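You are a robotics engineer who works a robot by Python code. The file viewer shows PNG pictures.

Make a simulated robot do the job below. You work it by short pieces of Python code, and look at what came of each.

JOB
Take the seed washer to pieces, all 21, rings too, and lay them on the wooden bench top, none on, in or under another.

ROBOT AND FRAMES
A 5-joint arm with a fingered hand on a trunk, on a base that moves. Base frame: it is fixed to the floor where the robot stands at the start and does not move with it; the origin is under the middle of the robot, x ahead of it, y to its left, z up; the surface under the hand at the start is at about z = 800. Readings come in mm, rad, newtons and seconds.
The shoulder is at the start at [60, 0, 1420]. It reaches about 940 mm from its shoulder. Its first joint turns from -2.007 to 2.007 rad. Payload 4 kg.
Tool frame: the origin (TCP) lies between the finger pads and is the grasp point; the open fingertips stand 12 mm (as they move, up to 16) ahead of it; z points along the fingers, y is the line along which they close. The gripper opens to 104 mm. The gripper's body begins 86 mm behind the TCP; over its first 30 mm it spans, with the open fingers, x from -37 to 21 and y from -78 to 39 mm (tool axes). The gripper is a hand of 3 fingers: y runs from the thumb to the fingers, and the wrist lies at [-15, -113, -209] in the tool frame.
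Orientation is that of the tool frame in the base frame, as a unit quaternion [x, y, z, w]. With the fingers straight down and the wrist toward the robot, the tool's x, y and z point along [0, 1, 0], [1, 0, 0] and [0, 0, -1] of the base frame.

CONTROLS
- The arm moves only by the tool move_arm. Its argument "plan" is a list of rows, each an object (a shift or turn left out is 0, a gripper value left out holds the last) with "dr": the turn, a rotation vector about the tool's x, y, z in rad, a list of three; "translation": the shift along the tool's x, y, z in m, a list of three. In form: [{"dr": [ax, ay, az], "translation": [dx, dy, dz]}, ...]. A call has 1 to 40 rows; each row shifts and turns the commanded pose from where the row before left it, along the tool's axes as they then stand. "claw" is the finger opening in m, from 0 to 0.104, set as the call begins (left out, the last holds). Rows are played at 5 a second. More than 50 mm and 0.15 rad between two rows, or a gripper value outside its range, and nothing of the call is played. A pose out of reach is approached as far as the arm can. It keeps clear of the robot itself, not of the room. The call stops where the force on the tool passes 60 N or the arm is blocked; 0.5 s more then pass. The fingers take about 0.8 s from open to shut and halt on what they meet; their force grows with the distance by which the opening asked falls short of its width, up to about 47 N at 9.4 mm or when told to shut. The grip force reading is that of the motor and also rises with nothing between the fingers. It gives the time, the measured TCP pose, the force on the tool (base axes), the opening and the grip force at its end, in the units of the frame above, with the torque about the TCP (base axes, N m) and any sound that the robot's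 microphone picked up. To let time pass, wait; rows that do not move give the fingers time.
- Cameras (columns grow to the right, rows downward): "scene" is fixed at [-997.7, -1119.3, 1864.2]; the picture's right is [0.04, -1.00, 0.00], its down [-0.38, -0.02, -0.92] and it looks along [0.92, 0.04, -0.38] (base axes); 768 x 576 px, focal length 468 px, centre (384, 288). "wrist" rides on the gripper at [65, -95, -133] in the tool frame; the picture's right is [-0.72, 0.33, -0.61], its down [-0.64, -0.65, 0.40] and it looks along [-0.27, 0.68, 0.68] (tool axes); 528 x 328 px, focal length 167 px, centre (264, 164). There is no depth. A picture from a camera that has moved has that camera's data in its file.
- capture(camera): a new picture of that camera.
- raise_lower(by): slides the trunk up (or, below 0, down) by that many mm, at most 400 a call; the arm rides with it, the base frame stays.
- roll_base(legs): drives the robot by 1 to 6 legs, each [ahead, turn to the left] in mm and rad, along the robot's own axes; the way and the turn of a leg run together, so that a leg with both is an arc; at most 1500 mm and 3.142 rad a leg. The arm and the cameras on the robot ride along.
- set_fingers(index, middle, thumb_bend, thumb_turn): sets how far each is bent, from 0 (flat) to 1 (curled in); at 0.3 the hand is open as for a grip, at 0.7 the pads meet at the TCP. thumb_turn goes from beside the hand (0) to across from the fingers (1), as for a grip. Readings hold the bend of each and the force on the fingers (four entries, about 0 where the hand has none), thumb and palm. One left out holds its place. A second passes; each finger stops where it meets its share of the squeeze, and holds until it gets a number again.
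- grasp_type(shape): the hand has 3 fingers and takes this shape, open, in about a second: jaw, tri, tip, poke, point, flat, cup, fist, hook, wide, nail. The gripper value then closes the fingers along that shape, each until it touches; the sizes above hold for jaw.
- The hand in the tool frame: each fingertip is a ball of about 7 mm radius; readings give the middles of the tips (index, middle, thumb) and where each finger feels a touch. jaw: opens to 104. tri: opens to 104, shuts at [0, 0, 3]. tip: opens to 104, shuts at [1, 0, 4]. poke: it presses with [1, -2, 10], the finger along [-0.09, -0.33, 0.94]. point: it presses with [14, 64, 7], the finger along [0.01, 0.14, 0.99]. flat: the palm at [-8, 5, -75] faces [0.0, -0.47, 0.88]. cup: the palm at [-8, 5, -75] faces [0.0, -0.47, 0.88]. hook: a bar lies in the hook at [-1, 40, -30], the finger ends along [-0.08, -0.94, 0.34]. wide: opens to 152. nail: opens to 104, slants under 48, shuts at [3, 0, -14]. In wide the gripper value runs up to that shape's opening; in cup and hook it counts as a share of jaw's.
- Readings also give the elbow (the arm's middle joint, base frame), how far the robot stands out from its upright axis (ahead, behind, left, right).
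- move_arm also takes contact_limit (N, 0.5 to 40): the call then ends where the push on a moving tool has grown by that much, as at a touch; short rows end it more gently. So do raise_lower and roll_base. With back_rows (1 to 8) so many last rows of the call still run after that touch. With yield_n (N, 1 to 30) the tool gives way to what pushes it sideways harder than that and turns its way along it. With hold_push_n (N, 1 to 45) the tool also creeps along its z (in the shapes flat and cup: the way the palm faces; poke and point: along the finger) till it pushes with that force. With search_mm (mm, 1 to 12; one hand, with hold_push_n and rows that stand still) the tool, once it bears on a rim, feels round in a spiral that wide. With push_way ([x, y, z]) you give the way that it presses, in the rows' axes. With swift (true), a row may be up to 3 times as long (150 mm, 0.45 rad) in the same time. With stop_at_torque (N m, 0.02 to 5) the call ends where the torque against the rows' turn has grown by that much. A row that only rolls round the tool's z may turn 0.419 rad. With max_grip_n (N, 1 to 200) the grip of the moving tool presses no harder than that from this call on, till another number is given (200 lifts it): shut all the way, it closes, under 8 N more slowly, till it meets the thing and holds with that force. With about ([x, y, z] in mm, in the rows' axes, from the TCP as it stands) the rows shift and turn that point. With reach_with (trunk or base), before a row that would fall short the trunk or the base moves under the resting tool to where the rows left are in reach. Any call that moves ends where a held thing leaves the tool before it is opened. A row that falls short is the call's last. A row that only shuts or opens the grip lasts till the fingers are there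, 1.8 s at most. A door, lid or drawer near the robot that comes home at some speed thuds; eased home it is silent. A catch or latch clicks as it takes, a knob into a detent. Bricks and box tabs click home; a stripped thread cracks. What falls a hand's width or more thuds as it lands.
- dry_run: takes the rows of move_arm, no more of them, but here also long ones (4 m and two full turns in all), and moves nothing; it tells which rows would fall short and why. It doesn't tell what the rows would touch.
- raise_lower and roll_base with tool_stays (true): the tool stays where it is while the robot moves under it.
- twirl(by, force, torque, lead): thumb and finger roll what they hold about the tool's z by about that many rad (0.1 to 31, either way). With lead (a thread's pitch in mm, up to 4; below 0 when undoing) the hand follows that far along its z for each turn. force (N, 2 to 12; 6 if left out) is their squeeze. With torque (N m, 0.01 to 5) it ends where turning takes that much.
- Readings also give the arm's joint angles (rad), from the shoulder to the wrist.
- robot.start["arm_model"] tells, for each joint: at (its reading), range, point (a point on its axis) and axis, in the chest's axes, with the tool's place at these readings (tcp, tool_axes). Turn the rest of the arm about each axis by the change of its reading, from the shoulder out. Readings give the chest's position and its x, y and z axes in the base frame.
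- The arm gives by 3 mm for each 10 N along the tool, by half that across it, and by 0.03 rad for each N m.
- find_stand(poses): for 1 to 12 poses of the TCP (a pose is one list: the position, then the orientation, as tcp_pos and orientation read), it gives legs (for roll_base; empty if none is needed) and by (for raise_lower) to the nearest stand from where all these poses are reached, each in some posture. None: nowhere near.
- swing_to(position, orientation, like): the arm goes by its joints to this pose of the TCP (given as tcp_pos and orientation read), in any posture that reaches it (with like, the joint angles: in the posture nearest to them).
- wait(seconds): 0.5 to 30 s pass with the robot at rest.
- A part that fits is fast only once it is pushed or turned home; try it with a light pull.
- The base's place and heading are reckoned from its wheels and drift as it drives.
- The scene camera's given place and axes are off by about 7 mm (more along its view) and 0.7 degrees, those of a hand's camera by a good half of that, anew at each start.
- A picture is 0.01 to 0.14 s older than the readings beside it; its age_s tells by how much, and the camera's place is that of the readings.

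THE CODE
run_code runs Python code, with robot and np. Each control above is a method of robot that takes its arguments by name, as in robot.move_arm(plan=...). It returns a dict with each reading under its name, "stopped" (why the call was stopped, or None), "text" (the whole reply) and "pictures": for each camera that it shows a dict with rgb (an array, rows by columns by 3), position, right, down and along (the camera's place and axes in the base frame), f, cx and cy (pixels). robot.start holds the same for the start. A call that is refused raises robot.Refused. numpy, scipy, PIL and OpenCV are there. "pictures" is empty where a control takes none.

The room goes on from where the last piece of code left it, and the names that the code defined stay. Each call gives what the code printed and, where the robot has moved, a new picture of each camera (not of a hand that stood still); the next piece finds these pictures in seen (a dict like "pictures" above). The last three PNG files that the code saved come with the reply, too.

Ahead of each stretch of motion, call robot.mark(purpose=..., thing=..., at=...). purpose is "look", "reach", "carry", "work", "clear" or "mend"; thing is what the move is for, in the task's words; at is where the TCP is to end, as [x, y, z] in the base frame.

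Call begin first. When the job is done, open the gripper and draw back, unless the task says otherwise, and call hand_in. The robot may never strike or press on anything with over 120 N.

Request:
begin()

```text
The code runs in /workdir/runs/start0.
time_s: 0.0
tcp_pos: [281.0, 180.1, 955.0]
orientation: [0.453, 0.858, 0.224, 0.096]
contact_force: [0.0, 0.2, -0.4]
ft_torque: [-0.03, 0.01, 0.02]
gripper_width: 103.8
grip_force: 0.0
shape: jaw
bend: [0.3, 0.3, 0.3, 0.97]
finger forces: [0.0, 0.0, 0.0, 0.1, 0.0, 0.1]
fingertips: [[5.7, 58.2, 3.4], [-10.9, 59.4, 4.6], [0.5, -58.4, 1.8]]
joint angles: [-0.627, 1.689, 0.0, 2.323, 0.0, -2.011, 0.044]
elbow: [328.3, 193.3, 1342.6]
trunk travel left (down, up): [-933.0, 57.0]
robot x, y, heading: [-0.7, 0.7, -0.0]
stands out: [414.0, 286.0, 326.0, 326.0]
chest position: [0.7, 0.7, 1419.7]
chest axes: [[1.0, 0.0, 0.0], [0.0, 1.0, -0.0002], [0.0, 0.0002, 1.0]]
at 0 s; pictures: scene, wrist
```

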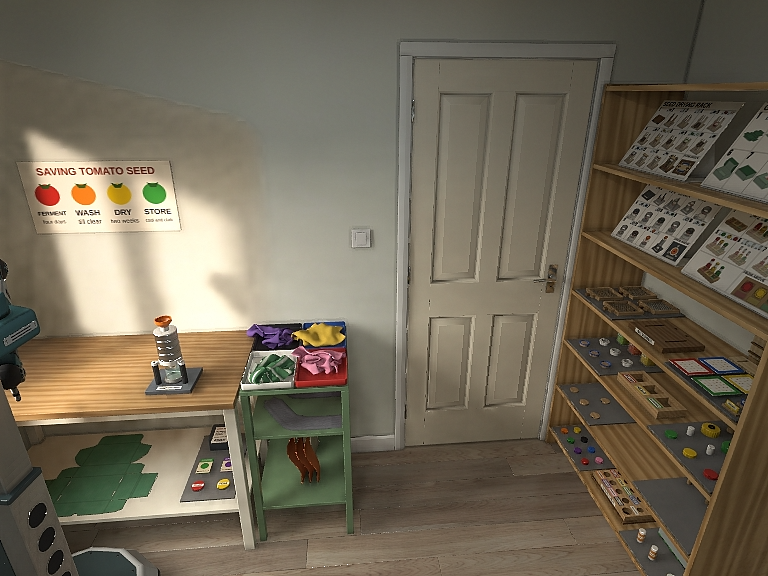

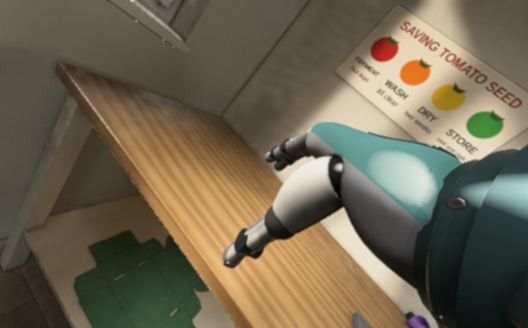

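```python
from PIL import Image
import json
s=robot.start
for k,v in s.items():
    if k not in('pictures','text'): print(k,v)
p=s['pictures']
for c in p:
    print(c,{k:v for k,v in p[c].items() if k!='rgb'})
im=Image.fromarray(p['scene']['rgb'])
im.crop((125,300,225,410)).resize((1000,1100),Image.LANCZOS).save('a.png')
im.crop((560,80,768,320)).resize((1040,1200),Image.LANCZOS).save('b.png')
im.crop((0,280,384,576)).resize((1152,888),Image.LANCZOS).save('c.png')
```

```text
stopped None
time_s 0.0
tcp_pos [281.0, 180.1, 955.0]
orientation [0.453, 0.858, 0.224, 0.096]
contact_force [0.0, 0.2, -0.4]
ft_torque [-0.03, 0.01, 0.02]
gripper_width 103.8
grip_force 0.0
shape jaw
bend [0.3, 0.3, 0.3, 0.97]
finger forces [0.0, 0.0, 0.0, 0.1, 0.0, 0.1]
fingertips [[5.7, 58.2, 3.4], [-10.9, 59.4, 4.6], [0.5, -58.4, 1.8]]
joint angles [-0.627, 1.689, 0.0, 2.323, 0.0, -2.011, 0.044]
elbow [328.3, 193.3, 1342.6]
trunk travel left (down, up) [-933.0, 57.0]
robot x, y, heading [-0.7, 0.7, -0.0]
stands out [414.0, 286.0, 326.0, 326.0]
chest position [0.7, 0.7, 1419.7]
chest axes [[1.0, 0.0, 0.0], [0.0, 1.0, -0.0002], [0.0, 0.0002, 1.0]]
arm_model {'at': [-0.62692, 1.68878, 0.0, 2.32338, 0.0, -2.0101, 0.04328], 'range': [[-1.95477, 1.95477], [-0.31416, 2.70526], [0.0, 0.0], [0.03491, 2.56563], [0.0, 0.0], [-2.00713, 2.00713], [-3.00197, 3.00197]], 'point': [[60.0, -0.2, -99.9], [60.0, -0.2, 0.1], [141.9, 59.1, -11.9], [329.4, 194.9, -77.0], [278.6, 158.1, -178.7], [129.2, 50.0, -334.1], [180.7, 87.3, -363.3]], 'axis': [[0.0, 0.0002, -1.0], [-0.5866, 0.8099, 0.0001], [0.0, 0.0, 0.0], [-0.5866, 0.8099, 0.0001], [0.0, 0.0, 0.0], [-0.5866, 0.8099, 0.0001], [0.7357, 0.5329, -0.418]], 'slides': [False, False, False, False, False, False, False], 'tcp': [280.9, 180.4, -463.9], 'tool_axes': [[-0.5714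, 0.8197, 0.0394], [0.7332, 0.4883, 0.4733], [0.3687, 0.2993, -0.88]]}
scene {'position': array([ -997.7, -1119.3,  1864.2]), 'right': array([ 0.0412, -0.9992,  0.    ]), 'down': array([-0.3816, -0.0157, -0.9242]), 'along': array([ 0.9234,  0.038 , -0.382 ]), 'f': 468.2, 'cx': 384.0, 'cy': 288.0, 'age_s': 0.122}
wrist {'position': array([ 124.4,  147.6, 1029. ]), 'right': array([ 0.4246, -0.613 ,  0.6663]), 'down': array([ 0.0383, -0.7231, -0.6897]), 'along': array([ 0.9046,  0.3183, -0.2835]), 'f': 167.0, 'cx': 264.0, 'cy': 164.0, 'age_s': 0.127}
at 0 s; pictures: a.png, b.png, c.png
```

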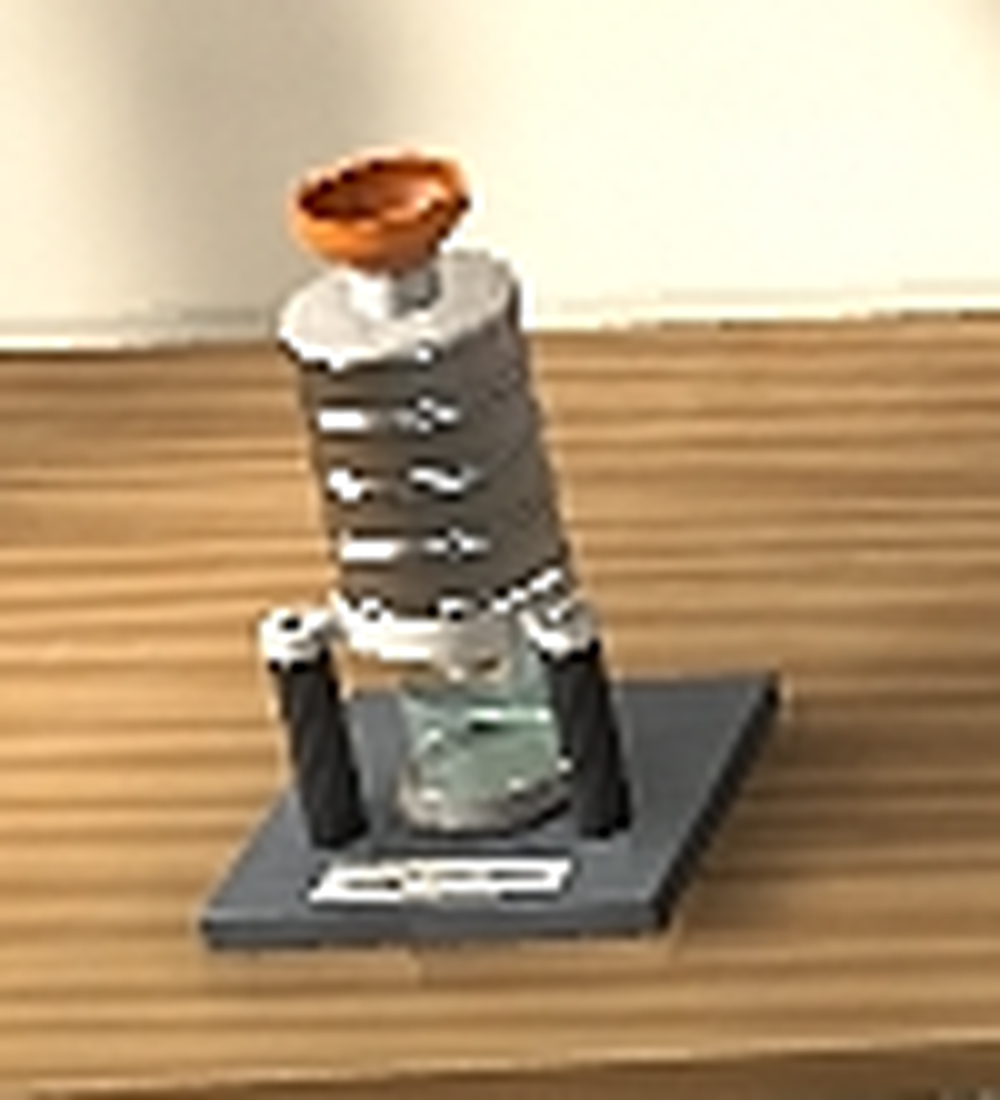

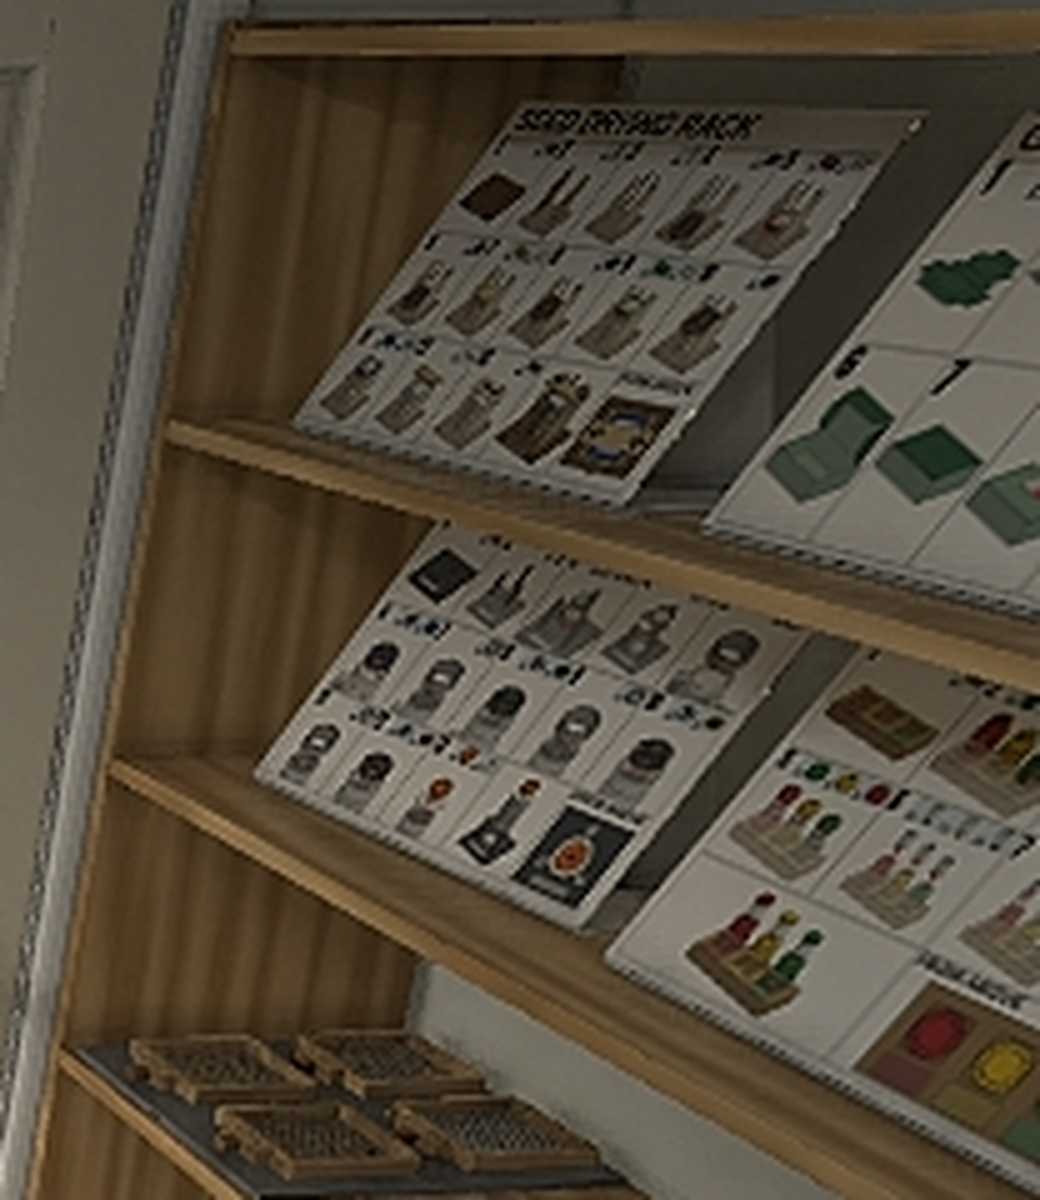

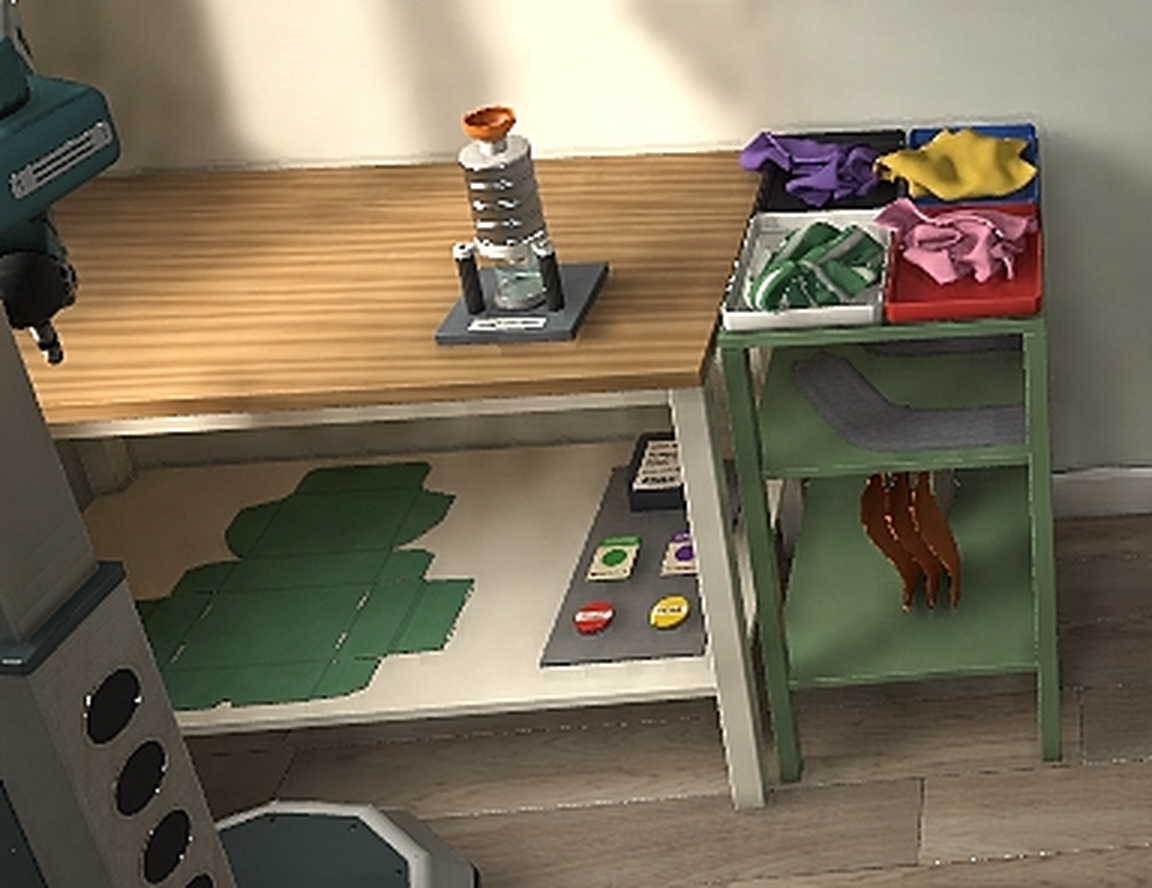

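```python
import cv2
ims=[]
for i in range(12):
    r=robot.capture(camera='scene')
    ims.append(r['pictures']['scene']['rgb'].astype(float))
print(r['text'])
print(np.std(ims,axis=0).mean())
avg=np.mean(ims,axis=0)
S0=avg.copy()
A=avg.astype(np.float32)
# rectify sheet
src=np.float32([[653,178],[725,203],[677,266],[611,235]])
dst=np.float32([[0,0],[1400,0],[1400,1000],[0,1000]])
H=cv2.getPerspectiveTransform(src,dst)
w=cv2.warpPerspective(A,H,(1400,1000),flags=cv2.INTER_CUBIC)
Image.fromarray(np.clip(w*1.9,0,255).astype(np.uint8)).save('a.png')
c=cv2.resize(A[305:405,135:215],None,fx=12,fy=12,interpolation=cv2.INTER_CUBIC)
Image.fromarray(np.clip(c,0,255).astype(np.uint8)).save('b.png')
```

```text
taken
0.7502161252015256
at 0 s; pictures: a.png, b.png
```

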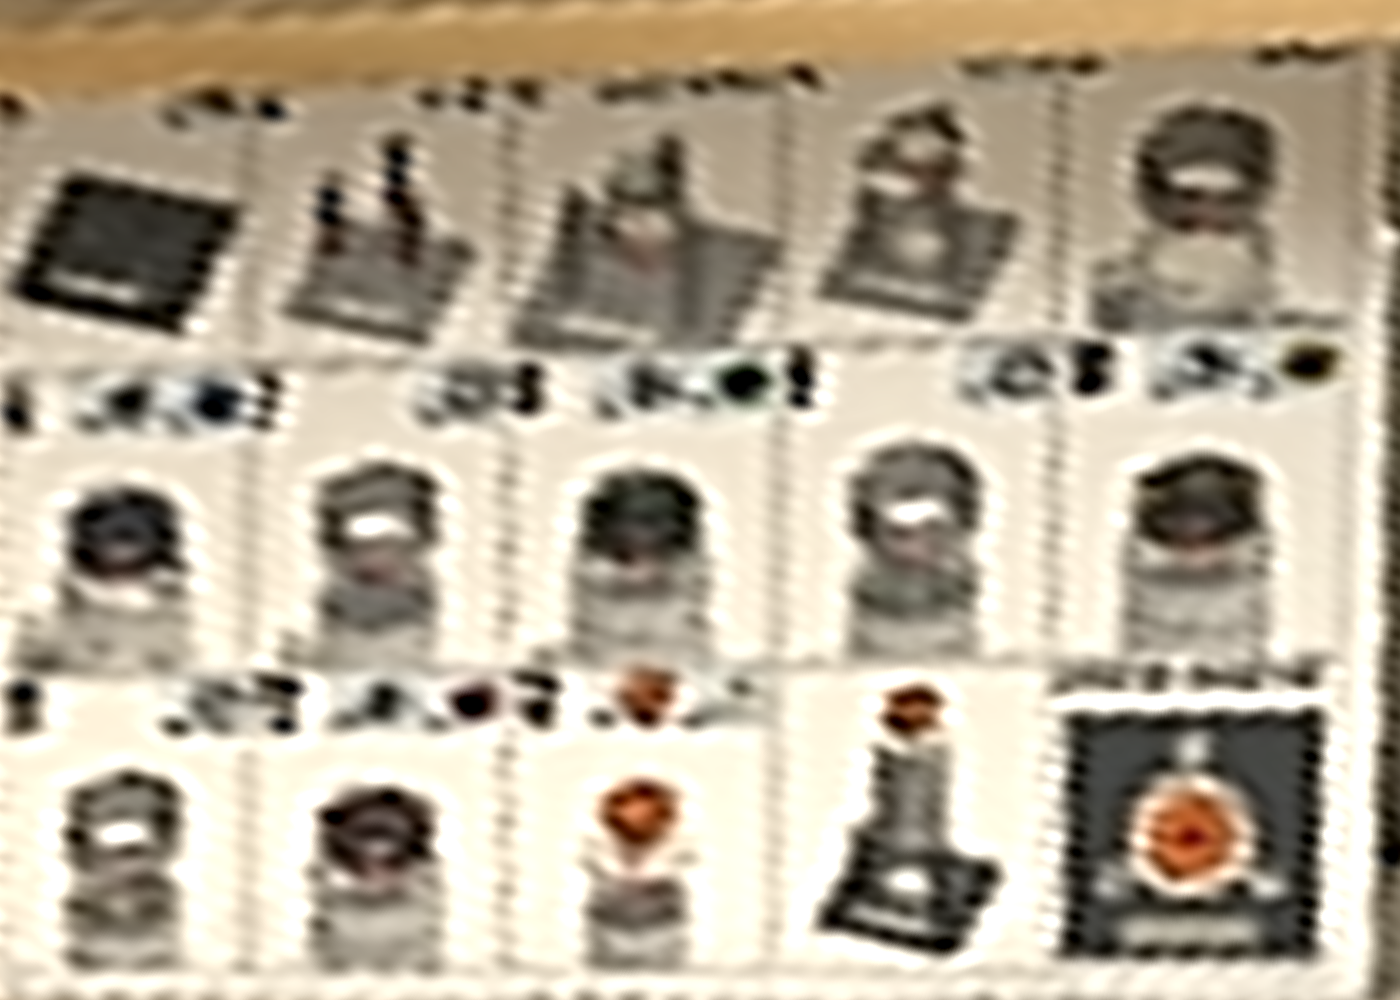

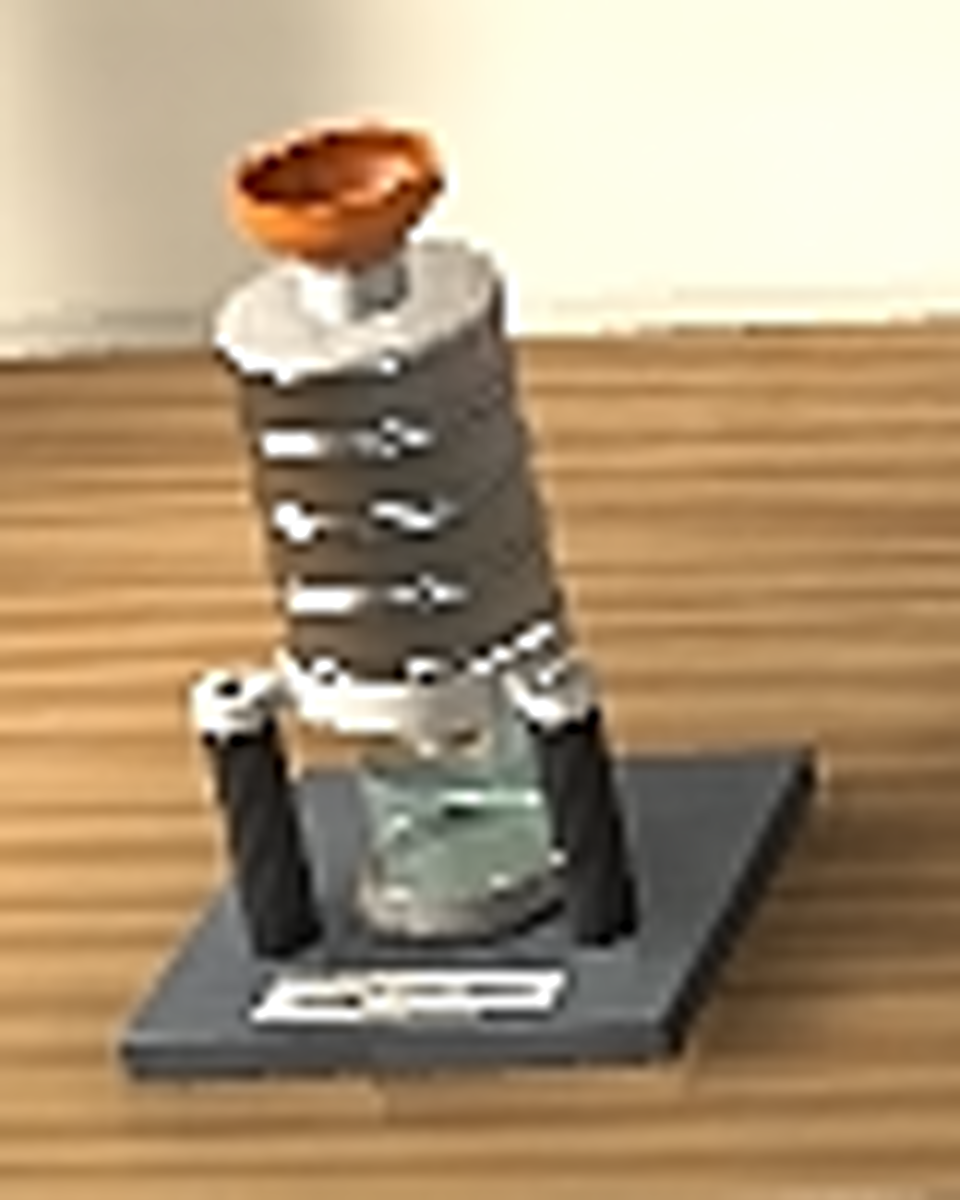

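```python
from scipy.spatial.transform import Rotation as Rot
SC=dict(p['scene'])
def ray(cam,u,v):
    d=cam['along']+cam['right']*(u-cam['cx'])/cam['f']+cam['down']*(v-cam['cy'])/cam['f']
    return d/np.linalg.norm(d)
def onz(cam,u,v,z):
    d=ray(cam,u,v);return cam['position']+d*(z-cam['position'][2])/d[2]
def proj(cam,P):
    d=np.array(P,float)-cam['position'];a=d@cam['along']
    return np.stack([cam['cx']+cam['f']*(d@cam['right'])/a,cam['cy']+cam['f']*(d@cam['down'])/a],-1)
np.set_printoptions(precision=1,suppress=True)
def b2(x,y): return 135+x/12,305+y/12
for n,(x,y),z in [('plate FL bot',(125,1080),800),('plate FR bot',(680,1057),800),('plate FL top',(120,1045),812),('FR top',(668,1025),812),('BR top',(810,748),812),('legL',(285,945),812),('legR',(608,930),812),('jar',(470,890),812)]:
    print(n,onz(SC,*b2(x,y),z))
for n,(x,y) in [('bench FR',(700,372)),('bench F',(50,410)),('bench BR',(765,151)),('bench B',(100,175))]:
    print(n,onz(SC,x/3,280+y/3,800))
W=p['wrist']
for uv in [(58,62),(222,117),(240,328),(150,200)]:
    print(uv,onz(W,*uv,800))
c=onz(SC,*b2(470,890),812)
for z in range(800,1120,20):
    uv=proj(SC,[c[0],c[1],z]);print(z,(uv-[135,305])*12)
```

```text
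plate FL bot [ 464.7 -144.1  800. ]
plate FR bot [ 484.3 -316.   800. ]
plate FL top [ 466.6 -143.9  812. ]
FR top [ 484.5 -313.9  812. ]
BR top [ 648.7 -293.5  812. ]
legL [ 523.5 -169.4  812. ]
legR [ 536.4 -271.5  812. ]
jar [ 557.6 -215.4  812. ]
bench FR [ 422.9 -499.8  800. ]
bench F [317.9 248.8 800. ]
bench BR [1008.2 -406.4  800. ]
bench B [884.9 615.5 800. ]
(58, 62) [244.  655.1 800. ]
(222, 117) [825.8 750.  800. ]
(240, 328) [315.4  81.8 800. ]
(150, 200) [285.2 297.6 800. ]
800 [476.3 921. ]
820 [466.1 870.1]
840 [455.7 818.7]
860 [445.3 766.9]
880 [434.8 714.7]
900 [424.1 662. ]
920 [413.5 608.9]
940 [402.7 555.4]
960 [391.8 501.4]
980 [380.8 446.9]
1000 [369.8 392. ]
1020 [358.6 336.6]
1040 [347.3 280.8]
1060 [336.  224.5]
1080 [324.6 167.6]
1100 [313.  110.3]
at 0 s; pictures: none, as the robot has not moved
```

```python
RD=np.array([[0,1,0],[1,0,0],[0,0,-1]],float).T
AX=np.array([0,0.6018,0.7986]);AX/=np.linalg.norm(AX)
WT=np.array([-15.1,-113.5,-209.2])
last=dict(robot.start)
def shoulder():
    c=np.array(last['chest position']);ax=np.array(last['chest axes'])
    return c+60*ax[0]
def oriR(P,tilt=0.,roll=0.):
    S=shoulder();d=np.array(P[:2],float)-S[:2]
    M=Rot.from_rotvec([0,-tilt,0]).as_matrix()@RD@Rot.from_rotvec(AX*roll).as_matrix()
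    off=-(M@WT)[1]
    psi=np.arctan2(d[1],d[0])-np.arcsin(off/np.linalg.norm(d))
    return Rot.from_rotvec([0,0,psi]).as_matrix()@M
def curR(): return Rot.from_quat(last['orientation']).as_matrix()
def curP(): return np.array(last['tcp_pos'],float)
def cur_tr():
    from scipy.optimize import least_squares
    R=curR();P=curP()
    f=lambda x:Rot.from_matrix(oriR(P,*x).T@R).as_rotvec()
    return least_squares(f,[0,last['joint angles'][6]]).x
def pol(r,a,z):
    S=shoulder();return np.array([S[0]+r*np.cos(np.radians(a)),S[1]+r*np.sin(np.radians(a)),z])
def topol(P):
    d=np.array(P[:2])-shoulder()[:2];return np.linalg.norm(d),np.degrees(np.arctan2(d[1],d[0]))
def rows_from(poses,P0=None,R0=None):
    P0=curP() if P0 is None else P0;R0=curR() if R0 is None else R0
    rows=[]
    for P,R in poses:
        rows.append({'dr':[float(x) for x in Rot.from_matrix(R0.T@R).as_rotvec()],'translation':[float(x) for x in R0.T@(P-P0)/1000]})
        P0,R0=P,R
    return rows
def path(wps,step=42,blend=35,astep=0.11,ease=True):
    # wps: [x,y,z(,tilt,roll)]; rounded corners, evenly spaced rows
    K=step/astep
    pts=[np.r_[curP(),cur_tr()*K]]
    for w in wps:
        w=list(w)+[0]*(5-len(w));pts.append(np.r_[w[:3],w[3]*K,w[4]*K])
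    dense=[pts[0]]
    for i in range(1,len(pts)-1):
        a,b,c=pts[i-1:i+2];la=np.linalg.norm(b-a);lc=np.linalg.norm(c-b)
        e=min(blend,la*0.45,lc*0.45)
        if e<1e-3: continue
        p0=b+(a-b)/la*e;p2=b+(c-b)/lc*e
        for t in np.linspace(0,1,9): dense.append((1-t)**2*p0+2*t*(1-t)*b+t*t*p2)
    dense.append(pts[-1]);dense=np.array(dense)
    s=np.r_[0,np.cumsum(np.linalg.norm(np.diff(dense,axis=0),axis=1))];L=s[-1]
    n=max(1,int(np.ceil(L/step)))
    while True:
        if ease and n>=3:
            w=np.ones(n+1);w[0]=0.55;w[-1]=0.45
        else: w=np.ones(n)
        ss=np.cumsum(w)/w.sum()*L
        Q=np.stack([np.interp(ss,s,dense[:,k]) for k in range(5)],1)
        poses=[(q[:3],oriR(q[:3],q[3]/K,q[4]/K)) for q in Q]
        rows=rows_from(poses)
        if max(np.linalg.norm(r['dr']) for r in rows)<0.145 and max(np.linalg.norm(r['translation']) for r in rows)<0.049: return rows
        n+=1
def show(r,extra=()):
    ks=['stopped','tcp_pos','contact_force','ft_torque','gripper_width','grip_force','finger forces']+list(extra)
    print({k:r.get(k) for k in ks})
    for k in r:
        if 'sound' in k or 'heard' in k: print(k,r[k])
PIC={}
def upd(r,name=None,quiet=False):
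    global last
    last=r
    if name and r['pictures']: PIC[name]=r['pictures']
    if not quiet: show(r)
    return r
def go(wps,name=None,step=42,blend=35,ease=True,still=0,quiet=False,**kw):
    rows=path(wps,step,blend,ease=ease)+[{'translation':[0,0,0]}]*still
    return upd(robot.move_arm(plan=rows,**kw),name,quiet)
def big(cam,fn='a.png',box=None,k=3,gain=1.0,gamma=1.0):
    a=cam['rgb'] if isinstance(cam,dict) else cam
    a=a.astype(np.float32)
    if box: a=a[box[1]:box[3],box[0]:box[2]]
    a=cv2.resize(a,None,fx=k,fy=k,interpolation=cv2.INTER_CUBIC)
    a=255*np.clip(a*gain/255,0,1)**gamma
    Image.fromarray(a.astype(np.uint8)).save(fn)
def grab(camera='wrist',n=6):
    cs=[robot.capture(camera=camera)['pictures'][camera] for i in range(n)]
    c=dict(cs[-1]);c['rgb']=np.mean([x['rgb'] for x in cs],0).astype(np.float32);return c
print(cur_tr(),np.round(Rot.from_matrix(oriR(curP(),*cur_tr()).T@curR()).as_rotvec()*1000))
print(topol([557,-217]))
v1=pol(385,-21,1030)
rows=path([v1])
print(v1,len(rows));print(robot.dry_run(plan=rows)['text'])
rows=path([v1,pol(430,-23,1130),[557,-217,1130],[557,-217,1070]])
print(robot.dry_run(plan=rows)['text'])
```

```text
[0.5 0. ] [ 0.  1. -1.]
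(np.float64(541.9473959712326), np.float64(-23.68446573480989))
[ 420.1 -137.3 1030. ] 11
every row is in reach
fingertips at the last pose, as now bent (base frame): [[476.0, -154.0, 1027.0], [470.0, -170.0, 1026.0], [366.0, -114.0, 1028.0]]
every row is in reach
fingertips at the last pose, as now bent (base frame): [[612.0, -236.0, 1067.0], [606.0, -252.0, 1066.0], [504.0, -192.0, 1068.0]]
at 0 s; pictures: scene, wrist
```

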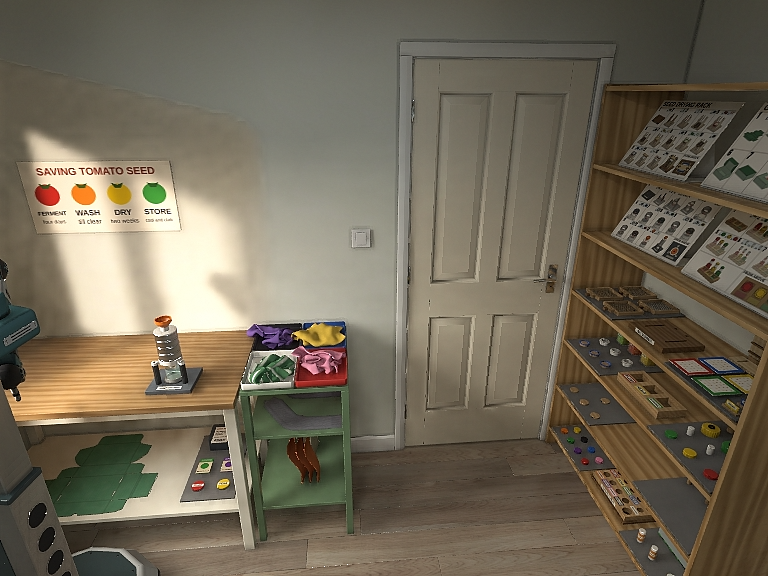

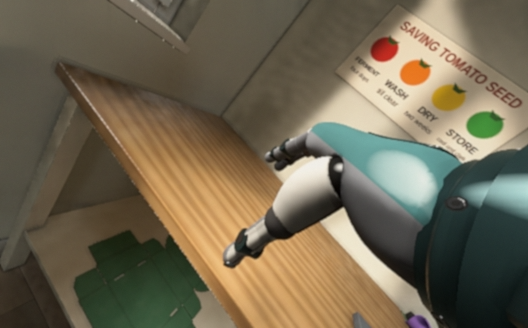

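```python
v1=pol(455,-23.5,1125)
robot.mark(purpose='reach',thing='funnel of the seed washer',at=[float(x) for x in v1])
r=go([v1],'v1')
C1=grab();big(C1,'a.png',(130,90,350,328),5)
print(last['joint angles'],last['chest position'])
```

```text
{'stopped': None, 'tcp_pos': [350.3, 52.4, 1015.0], 'contact_force': [0.2, -0.3, -0.1], 'ft_torque': [0.0, 0.03, 0.01], 'gripper_width': 103.8, 'grip_force': 0.0, 'finger forces': [0.0, 0.0, 0.0, 0.1, 0.0, 0.1]}
[-0.124, 1.34, 0.0, 2.559, 0.0, -1.719, 0.037] [-1.8, -0.8, 1418.9]
at 1 s; pictures: scene, wrist, a.png
```

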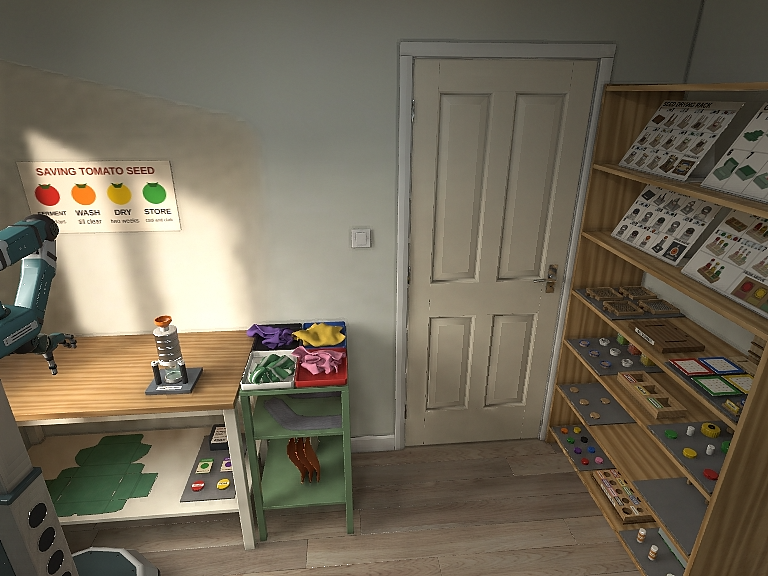

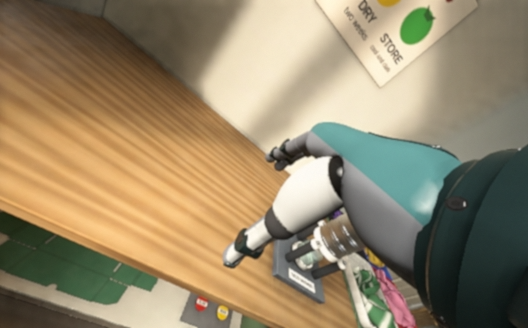

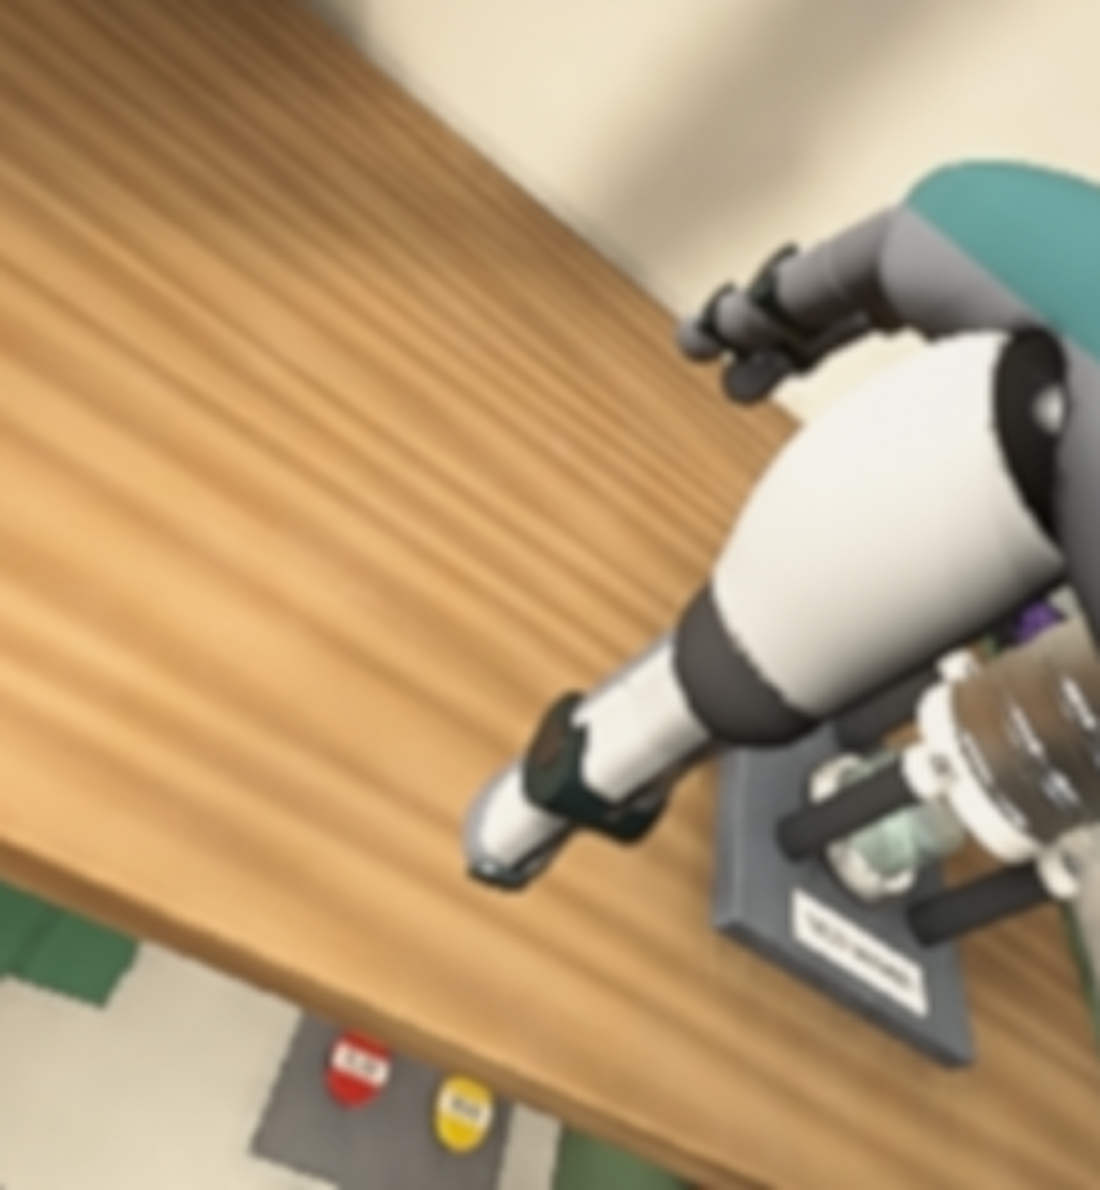

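```python
print(last['text'])
AM=robot.start['arm_model']
def fk(q):
    R=np.eye(3);t=np.zeros(3)
    for i in range(7):
        a=np.array(AM['axis'][i],float)
        if np.linalg.norm(a)<0.5: continue
        Ri=Rot.from_rotvec(a/np.linalg.norm(a)*(q[i]-AM['at'][i])).as_matrix();pt=np.array(AM['point'][i])
        t=t+R@(pt-Ri@pt);R=R@Ri
    return R@np.array(AM['tcp'])+t,R@np.array(AM['tool_axes']).T
from scipy.optimize import least_squares
def ik(P,tilt=0,roll=0,dz=0):
    R=oriR(P,tilt,roll);c=np.array(last['chest position'])+[0,0,dz]
    def f(x):
        q=[x[0],x[1],0,x[2],0,x[3],x[4]];p_,R_=fk(q)
        return np.r_[p_+c-P,200*Rot.from_matrix(R_.T@R).as_rotvec()]
    s=least_squares(f,[-np.radians(topol(P)[1]),1.3,1.8,-1.0,roll])
    return np.round(s.x,2).tolist(),round(s.cost,1)
for r_,z in [(455,1125),(400,1100),(350,1060),(542,1130),(542,1070),(542,850),(330,805),(400,805),(600,805),(660,805),(400,900)]:
    print(r_,z,ik(pol(r_,-20,z)))
```

```text
time_s: 1.4
tcp_pos: [350.3, 52.4, 1015.0]
orientation: [0.664, 0.731, 0.126, 0.094]
contact_force: [0.2, -0.3, -0.1]
ft_torque: [0.0, 0.03, 0.01]
gripper_width: 103.8
grip_force: 0.0
shape: jaw
bend: [0.3, 0.3, 0.3, 0.97]
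finger forces: [0.0, 0.0, 0.0, 0.1, 0.0, 0.1]
fingertips: [[5.7, 58.2, 3.4], [-10.9, 59.4, 4.6], [0.5, -58.4, 1.8]]
joint angles: [-0.124, 1.34, 0.0, 2.559, 0.0, -1.719, 0.037]
elbow: [396.5, 44.3, 1459.5]
out of reach, approached as far as the arm can: row 5 (row 5: joint 3 at its end (1 is at the shoulder); short by 9.0 mm and 0.035 rad)
joints allow a turn about the tool's z of: [0.0, 0.0]
trunk travel left (down, up): [-933.0, 57.0]
robot x, y, heading: [-0.7, 0.7, -0.0]
stands out: [472.0, 286.0, 326.0, 326.0]
chest position: [-1.8, -0.8, 1418.9]
chest axes: [[1.0, 0.0, 0.0], [0.0, 1.0, 0.0006], [0.0, -0.0006, 1.0]]
455 1125 ([0.38, 0.62, 2.3, -0.43, 0.0], np.float64(0.0))
400 1100 ([0.39, 0.67, 2.45, -0.62, 0.0], np.float64(0.0))
350 1060 ([0.39, 0.82, 2.53, -0.85, 0.0], np.float64(0.0))
542 1130 ([0.38, 0.72, 2.01, -0.23, 0.0], np.float64(0.0))
542 1070 ([0.38, 0.88, 1.95, -0.34, 0.0], np.float64(0.0))
542 850 ([0.38, 1.5, 1.5, -0.5, 0.0], np.float64(0.0))
330 805 ([0.39, 1.66, 1.92, -1.09, 0.0], np.float64(0.0))
400 805 ([0.39, 1.61, 1.78, -0.9, 0.0], np.float64(0.0))
600 805 ([0.37, 1.71, 1.09, -0.3, 0.0], np.float64(0.0))
660 805 ([0.37, 1.86, 0.67, -0.04, 0.0], np.float64(0.0))
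400 900 ([0.39, 1.33, 2.06, -0.9, 0.0], np.float64(0.0))
at 1 s; pictures: none, as the robot has not moved
```

```python
def check(rows):
    P,R=curP(),curR();c=np.array(last['chest position']);ja=last['joint angles'];x=np.array([ja[0],ja[1],ja[3],ja[5],ja[6]])
    for i,r in enumerate(rows):
        P=P+R@np.array(r.get('translation',[0,0,0]))*1000;R=R@Rot.from_rotvec(r.get('dr',[0,0,0])).as_matrix()
        def f(x):
            p_,R_=fk([x[0],x[1],0,x[2],0,x[3],x[4]]);return np.r_[p_+c-P,200*Rot.from_matrix(R_.T@R).as_rotvec()]
        s=least_squares(f,x);x=s.x
        if s.cost>3 or (x[2]>2.55 and i>0) or x[2]<0.15 or abs(x[3])>1.98 or not -0.28<x[1]<2.68: raise ValueError(f'row {i} {P} q={np.round(x,2).tolist()} cost {s.cost}')
def go(wps,name=None,step=42,blend=35,ease=True,still=0,quiet=False,**kw):
    rows=path(wps,step,blend,ease=ease)+[{'translation':[0,0,0]}]*still
    check(rows)
    r=upd(robot.move_arm(plan=rows,**kw),name,quiet)
    for l in r['text'].split('\n'):
        if any(w in l for w in('reach','sound','heard','stop','left the','click','thud')): print('  !!',l)
    return r
def mark(purpose,thing,at): robot.mark(purpose=purpose,thing=thing,at=[round(float(x),1) for x in at[:3]])
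v1=pol(455,-23.5,1125)
mark('reach','funnel of the seed washer',v1)
r=go([pol(385,-6,1055),v1],'v1',blend=60)
C1=grab();big(C1,'a.png',(130,90,350,328),5)
```

```text
Traceback (most recent call last):
  File "code7", line 20, in <module>
    r=go([pol(385,-6,1055),v1],'v1',blend=60)
  File "code7", line 12, in go
    check(rows)
    ~~~~~^^^^^^
  File "code7", line 9, in check
    if s.cost>3 or (x[2]>2.55 and i>0) or x[2]<0.15 or abs(x[3])>1.98 or not -0.28<x[1]<2.68: raise ValueError(f'row {i} {P} q={np.round(x,2).tolist()} cost {s.cost}')
                                                                                              ^^^^^^^^^^^^^^^^^^^^^^^^^^^^^^^^^^^^^^^^^^^^^^^^^^^^^^^^^^^^^^^^^^^^^^^^^
ValueError: row 1 [ 379.1   22.7 1027.7] q=[-0.02, 1.14, 2.57, -1.42, 0.03] cost 0.002266739975784845
at 1 s; pictures: none, as the robot has not moved
```

```python
r=go([pol(410,-4,1035),v1],'v1',blend=60)
C1=grab();big(C1,'a.png',(130,90,350,328),5)
```

```text
{'stopped': None, 'tcp_pos': [479.3, -182.5, 1128.7], 'contact_force': [-0.1, 0.0, 0.1], 'ft_torque': [0.0, 0.0, 0.0], 'gripper_width': 103.8, 'grip_force': 0.0, 'finger forces': [0.0, 0.0, 0.0, 0.0, 0.0, 0.1]}
at 4 s; pictures: scene, wrist, a.png
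```

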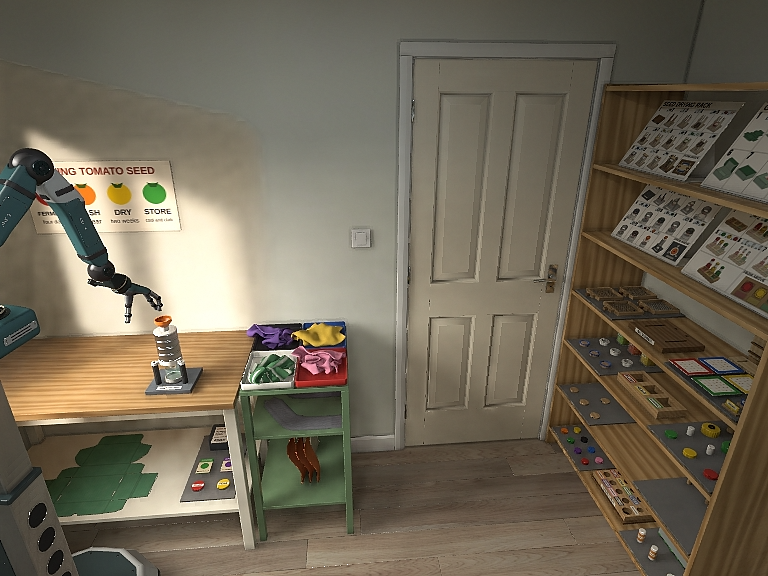

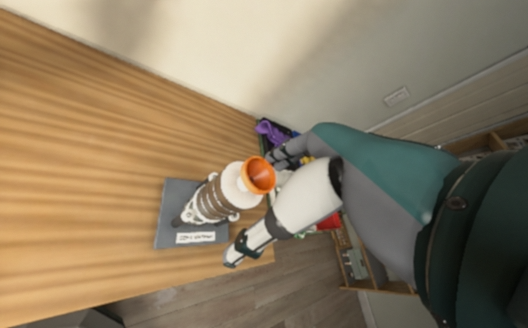

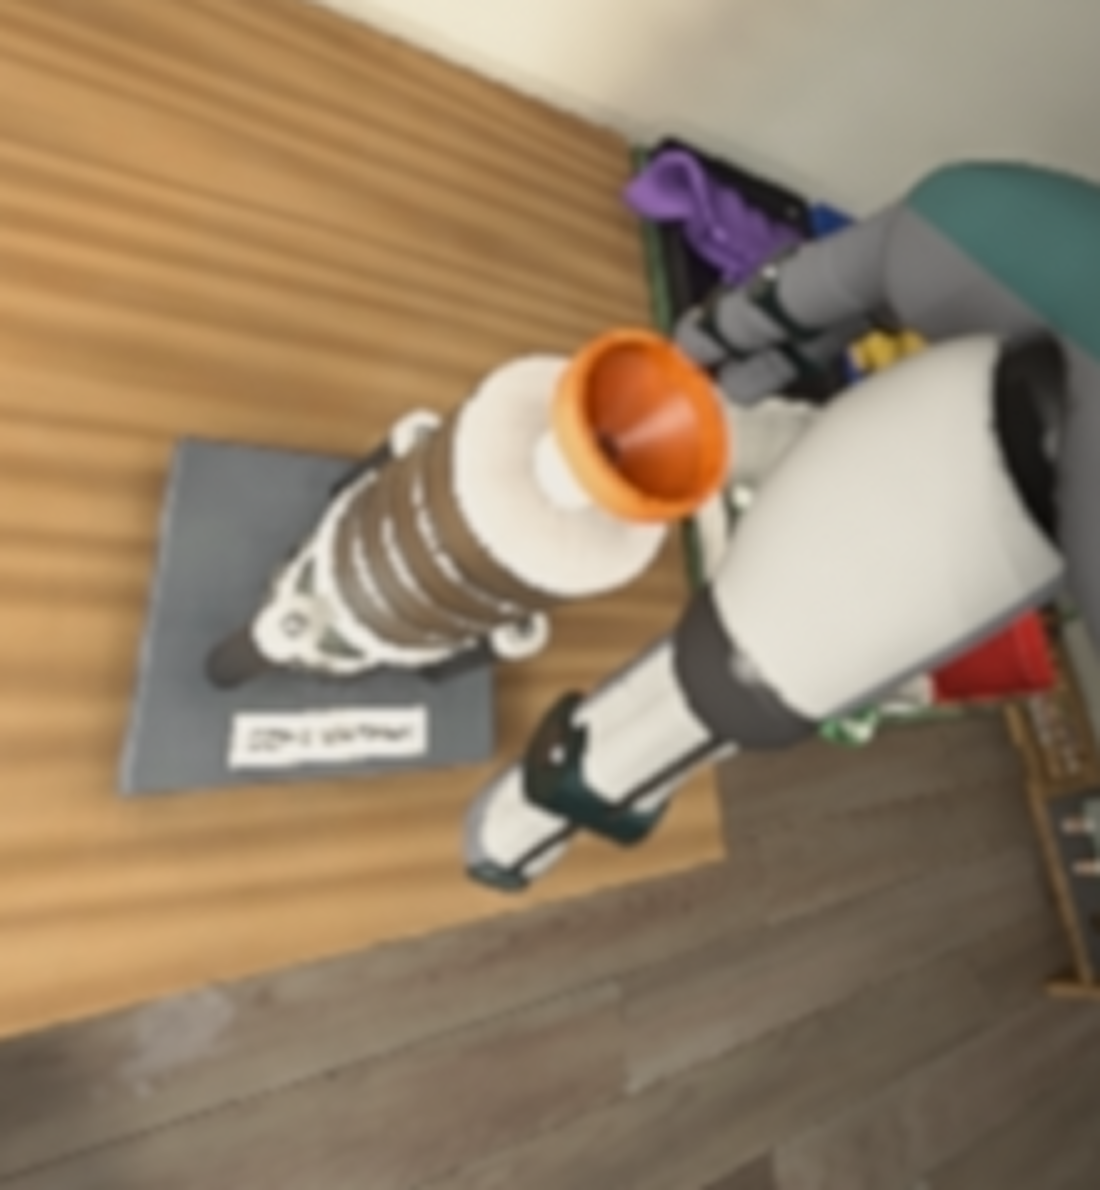

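```python
from PIL import ImageDraw
def circ(c,r,n=60):
    t=np.linspace(0,2*np.pi,n);return np.array(c,float)+np.stack([r*np.cos(t),r*np.sin(t),0*t],1)
def over(cam,fn,box,k,curves=(),pts=(),gain=1.,gamma=1.,grid=False):
    a=cam['rgb'].astype(np.float32)[box[1]:box[3],box[0]:box[2]]
    a=cv2.resize(a,None,fx=k,fy=k,interpolation=cv2.INTER_CUBIC);a=255*np.clip(a*gain/255,0,1)**gamma
    im=Image.fromarray(a.astype(np.uint8));d=ImageDraw.Draw(im)
    cols=['cyan','lime','magenta','blue','red','yellow']
    for i,c in enumerate(curves):
        uv=(proj(cam,c)-box[:2])*k;d.line([tuple(x) for x in uv],fill=cols[i%6],width=1)
    for P in pts:
        u,v=(proj(cam,P)-box[:2])*k;d.line([(u-6,v),(u+6,v)],fill='red');d.line([(u,v-6),(u,v+6)],fill='red')
    im.save(fn)
def tri(obs):
    A=np.zeros((3,3));b=np.zeros(3)
    for cam,(u,v) in obs:
        d=ray(cam,u,v);M=np.eye(3)-np.outer(d,d);A+=M;b+=M@cam['position']
    P=np.linalg.solve(A,b);return P,[np.round(proj(c,P)-uv,1) for c,uv in obs]
def fitc(cam,uvs,z):
    Q=np.array([onz(cam,u,v,z) for u,v in uvs])[:,:2]
    s=least_squares(lambda x:np.linalg.norm(Q-x[:2],axis=1)-x[2],np.r_[Q.mean(0),20]);return s.x,np.abs(s.fun).max()
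def cv(pts,box,k): return [(box[0]+x/k,box[1]+y/k) for x,y in pts]
B=(130,90,350,328)
C0=PIC['v1']['scene']
for n,w,s,z in [('FL top',(122,790),(120,1045),812),('FR top',(495,750),(668,1025),812)]:
    print(n,onz(C1,*cv([w],B,5)[0],z),tri([(C1,cv([w],B,5)[0]),(SC,b2(*s))]))
print('BL',onz(C1,*cv([(180,438)],B,5)[0],812), 'bench FR',onz(C1,*cv([(724,857)],B,5)[0],800))
print('funnel',tri([(C1,cv([(648,425)],B,5)[0]),(SC,b2(338,172))]))
print('lid',tri([(C1,cv([(562,478)],B,5)[0]),(SC,b2(360,305))]))
lid=cv([(455,450),(475,390),(530,356),(470,520),(520,575),(580,596),(640,575),(665,530)],B,5)
fun=cv([(625,328),(680,345),(720,395),(730,440),(712,495),(665,518),(610,492),(572,430),(575,365)],B,5)
for z in (1010,1020,1030,1040): print('lid',z,fitc(C1,lid,z))
for z in (1060,1070,1080): print('fun',z,fitc(C1,fun,z))
tips=[curP()+curR()@np.array(t) for t in last['fingertips']]
over(C1,'a.png',(190,130,320,290),8,pts=tips)
print(last['text'])
```

```text
Traceback (most recent call last):
  File "code9", line 25, in <module>
    C0=PIC['v1']['scene']
       ~~~^^^^^^
KeyError: 'v1'
at 4 s; pictures: none, as the robot has not moved
```

```python
for n,w,s_,z in [('FL top',(122,790),(120,1045),812),('FR top',(495,750),(668,1025),812)]:
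    print(n,onz(C1,*cv([w],B,5)[0],z),tri([(C1,cv([w],B,5)[0]),(SC,b2(*s_))]))
print('BL',onz(C1,*cv([(180,438)],B,5)[0],812), 'bench FR',onz(C1,*cv([(724,857)],B,5)[0],800))
print('funnel',tri([(C1,cv([(648,425)],B,5)[0]),(SC,b2(338,172))]))
print('lid',tri([(C1,cv([(562,478)],B,5)[0]),(SC,b2(360,305))]))
lid=cv([(455,450),(475,390),(530,356),(470,520),(520,575),(580,596),(640,575),(665,530)],B,5)
fun=cv([(625,328),(680,345),(720,395),(730,440),(712,495),(665,518),(610,492),(572,430),(575,365)],B,5)
for z in (1010,1020,1030,1040): print('lid',z,fitc(C1,lid,z))
for z in (1060,1070,1080): print('fun',z,fitc(C1,fun,z))
tips=[curP()+curR()@np.array(t) for t in last['fingertips']]
over(C1,'a.png',(190,130,320,290),8,pts=tips)
print(last['text'])
S1=grab('scene');over(S1,'b.png',(110,280,220,400),9,pts=tips)
```

```text
FL top [ 447.1 -146.   812. ] (array([ 449.8, -148.9,  821. ]), [array([ 2.8, -1.7]), array([-1.4,  0.7])])
FR top [ 471.6 -316.8  812. ] (array([ 473.2, -316.8,  817.3]), [array([ 1. , -0.8]), array([-0.7,  0.6])])
BL [ 604.5 -127.3  812. ] bench FR [ 420.1 -489.7  800. ]
funnel (array([ 538.5, -225.3, 1081.3]), [array([ 3.4, -2.9]), array([-1. ,  1.6])])
lid (array([ 536.4, -223.8, 1035.6]), [array([ 3.4, -2.8]), array([-1.3,  1.6])])
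lid 1010 (array([ 546.4, -236.1,   47. ]), np.float64(0.432988896727025))
lid 1020 (array([ 541.4, -230.1,   45.1]), np.float64(0.41568318585834163))
lid 1030 (array([ 536.3, -224.1,   43.2]), np.float64(0.39837747480832775))
lid 1040 (array([ 531.2, -218.1,   41.4]), np.float64(0.3810717634516294))
fun 1060 (array([ 548.3, -237.6,   34.5]), np.float64(1.630500142502406))
fun 1070 (array([ 541.9, -230. ,   32.8]), np.float64(1.5490565779074679))
fun 1080 (array([ 535.5, -222.4,   31. ]), np.float64(1.4676130138458134))
time_s: 4.0
tcp_pos: [479.3, -182.5, 1128.7]
orientation: [0.844, 0.536, -0.001, 0.001]
contact_force: [-0.1, 0.0, 0.1]
ft_torque: [0.0, 0.0, 0.0]
gripper_width: 103.8
grip_force: 0.0
shape: jaw
bend: [0.3, 0.3, 0.3, 0.97]
finger forces: [0.0, 0.0, 0.0, 0.0, 0.0, 0.1]
fingertips: [[5.7, 58.2, 3.4], [-10.9, 59.4, 4.6], [0.5, -58.4, 1.8]]
joint angles: [0.445, 0.618, 0.0, 2.3, 0.0, -0.424, -0.007]
elbow: [264.9, -98.9, 1676.3]
joints allow a turn about the tool's z of: [0.0, 0.0]
trunk travel left (down, up): [-933.0, 57.0]
robot x, y, heading: [-0.7, 0.7, -0.0]
stands out: [546.0, 286.0, 326.0, 326.0]
chest position: [0.8, 0.2, 1419.6]
chest axes: [[1.0, 0.0, -0.0001], [0.0, 1.0, -0.0001], [0.0001, 0.0001, 1.0]]
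at 4 s; pictures: a.png, b.png
```

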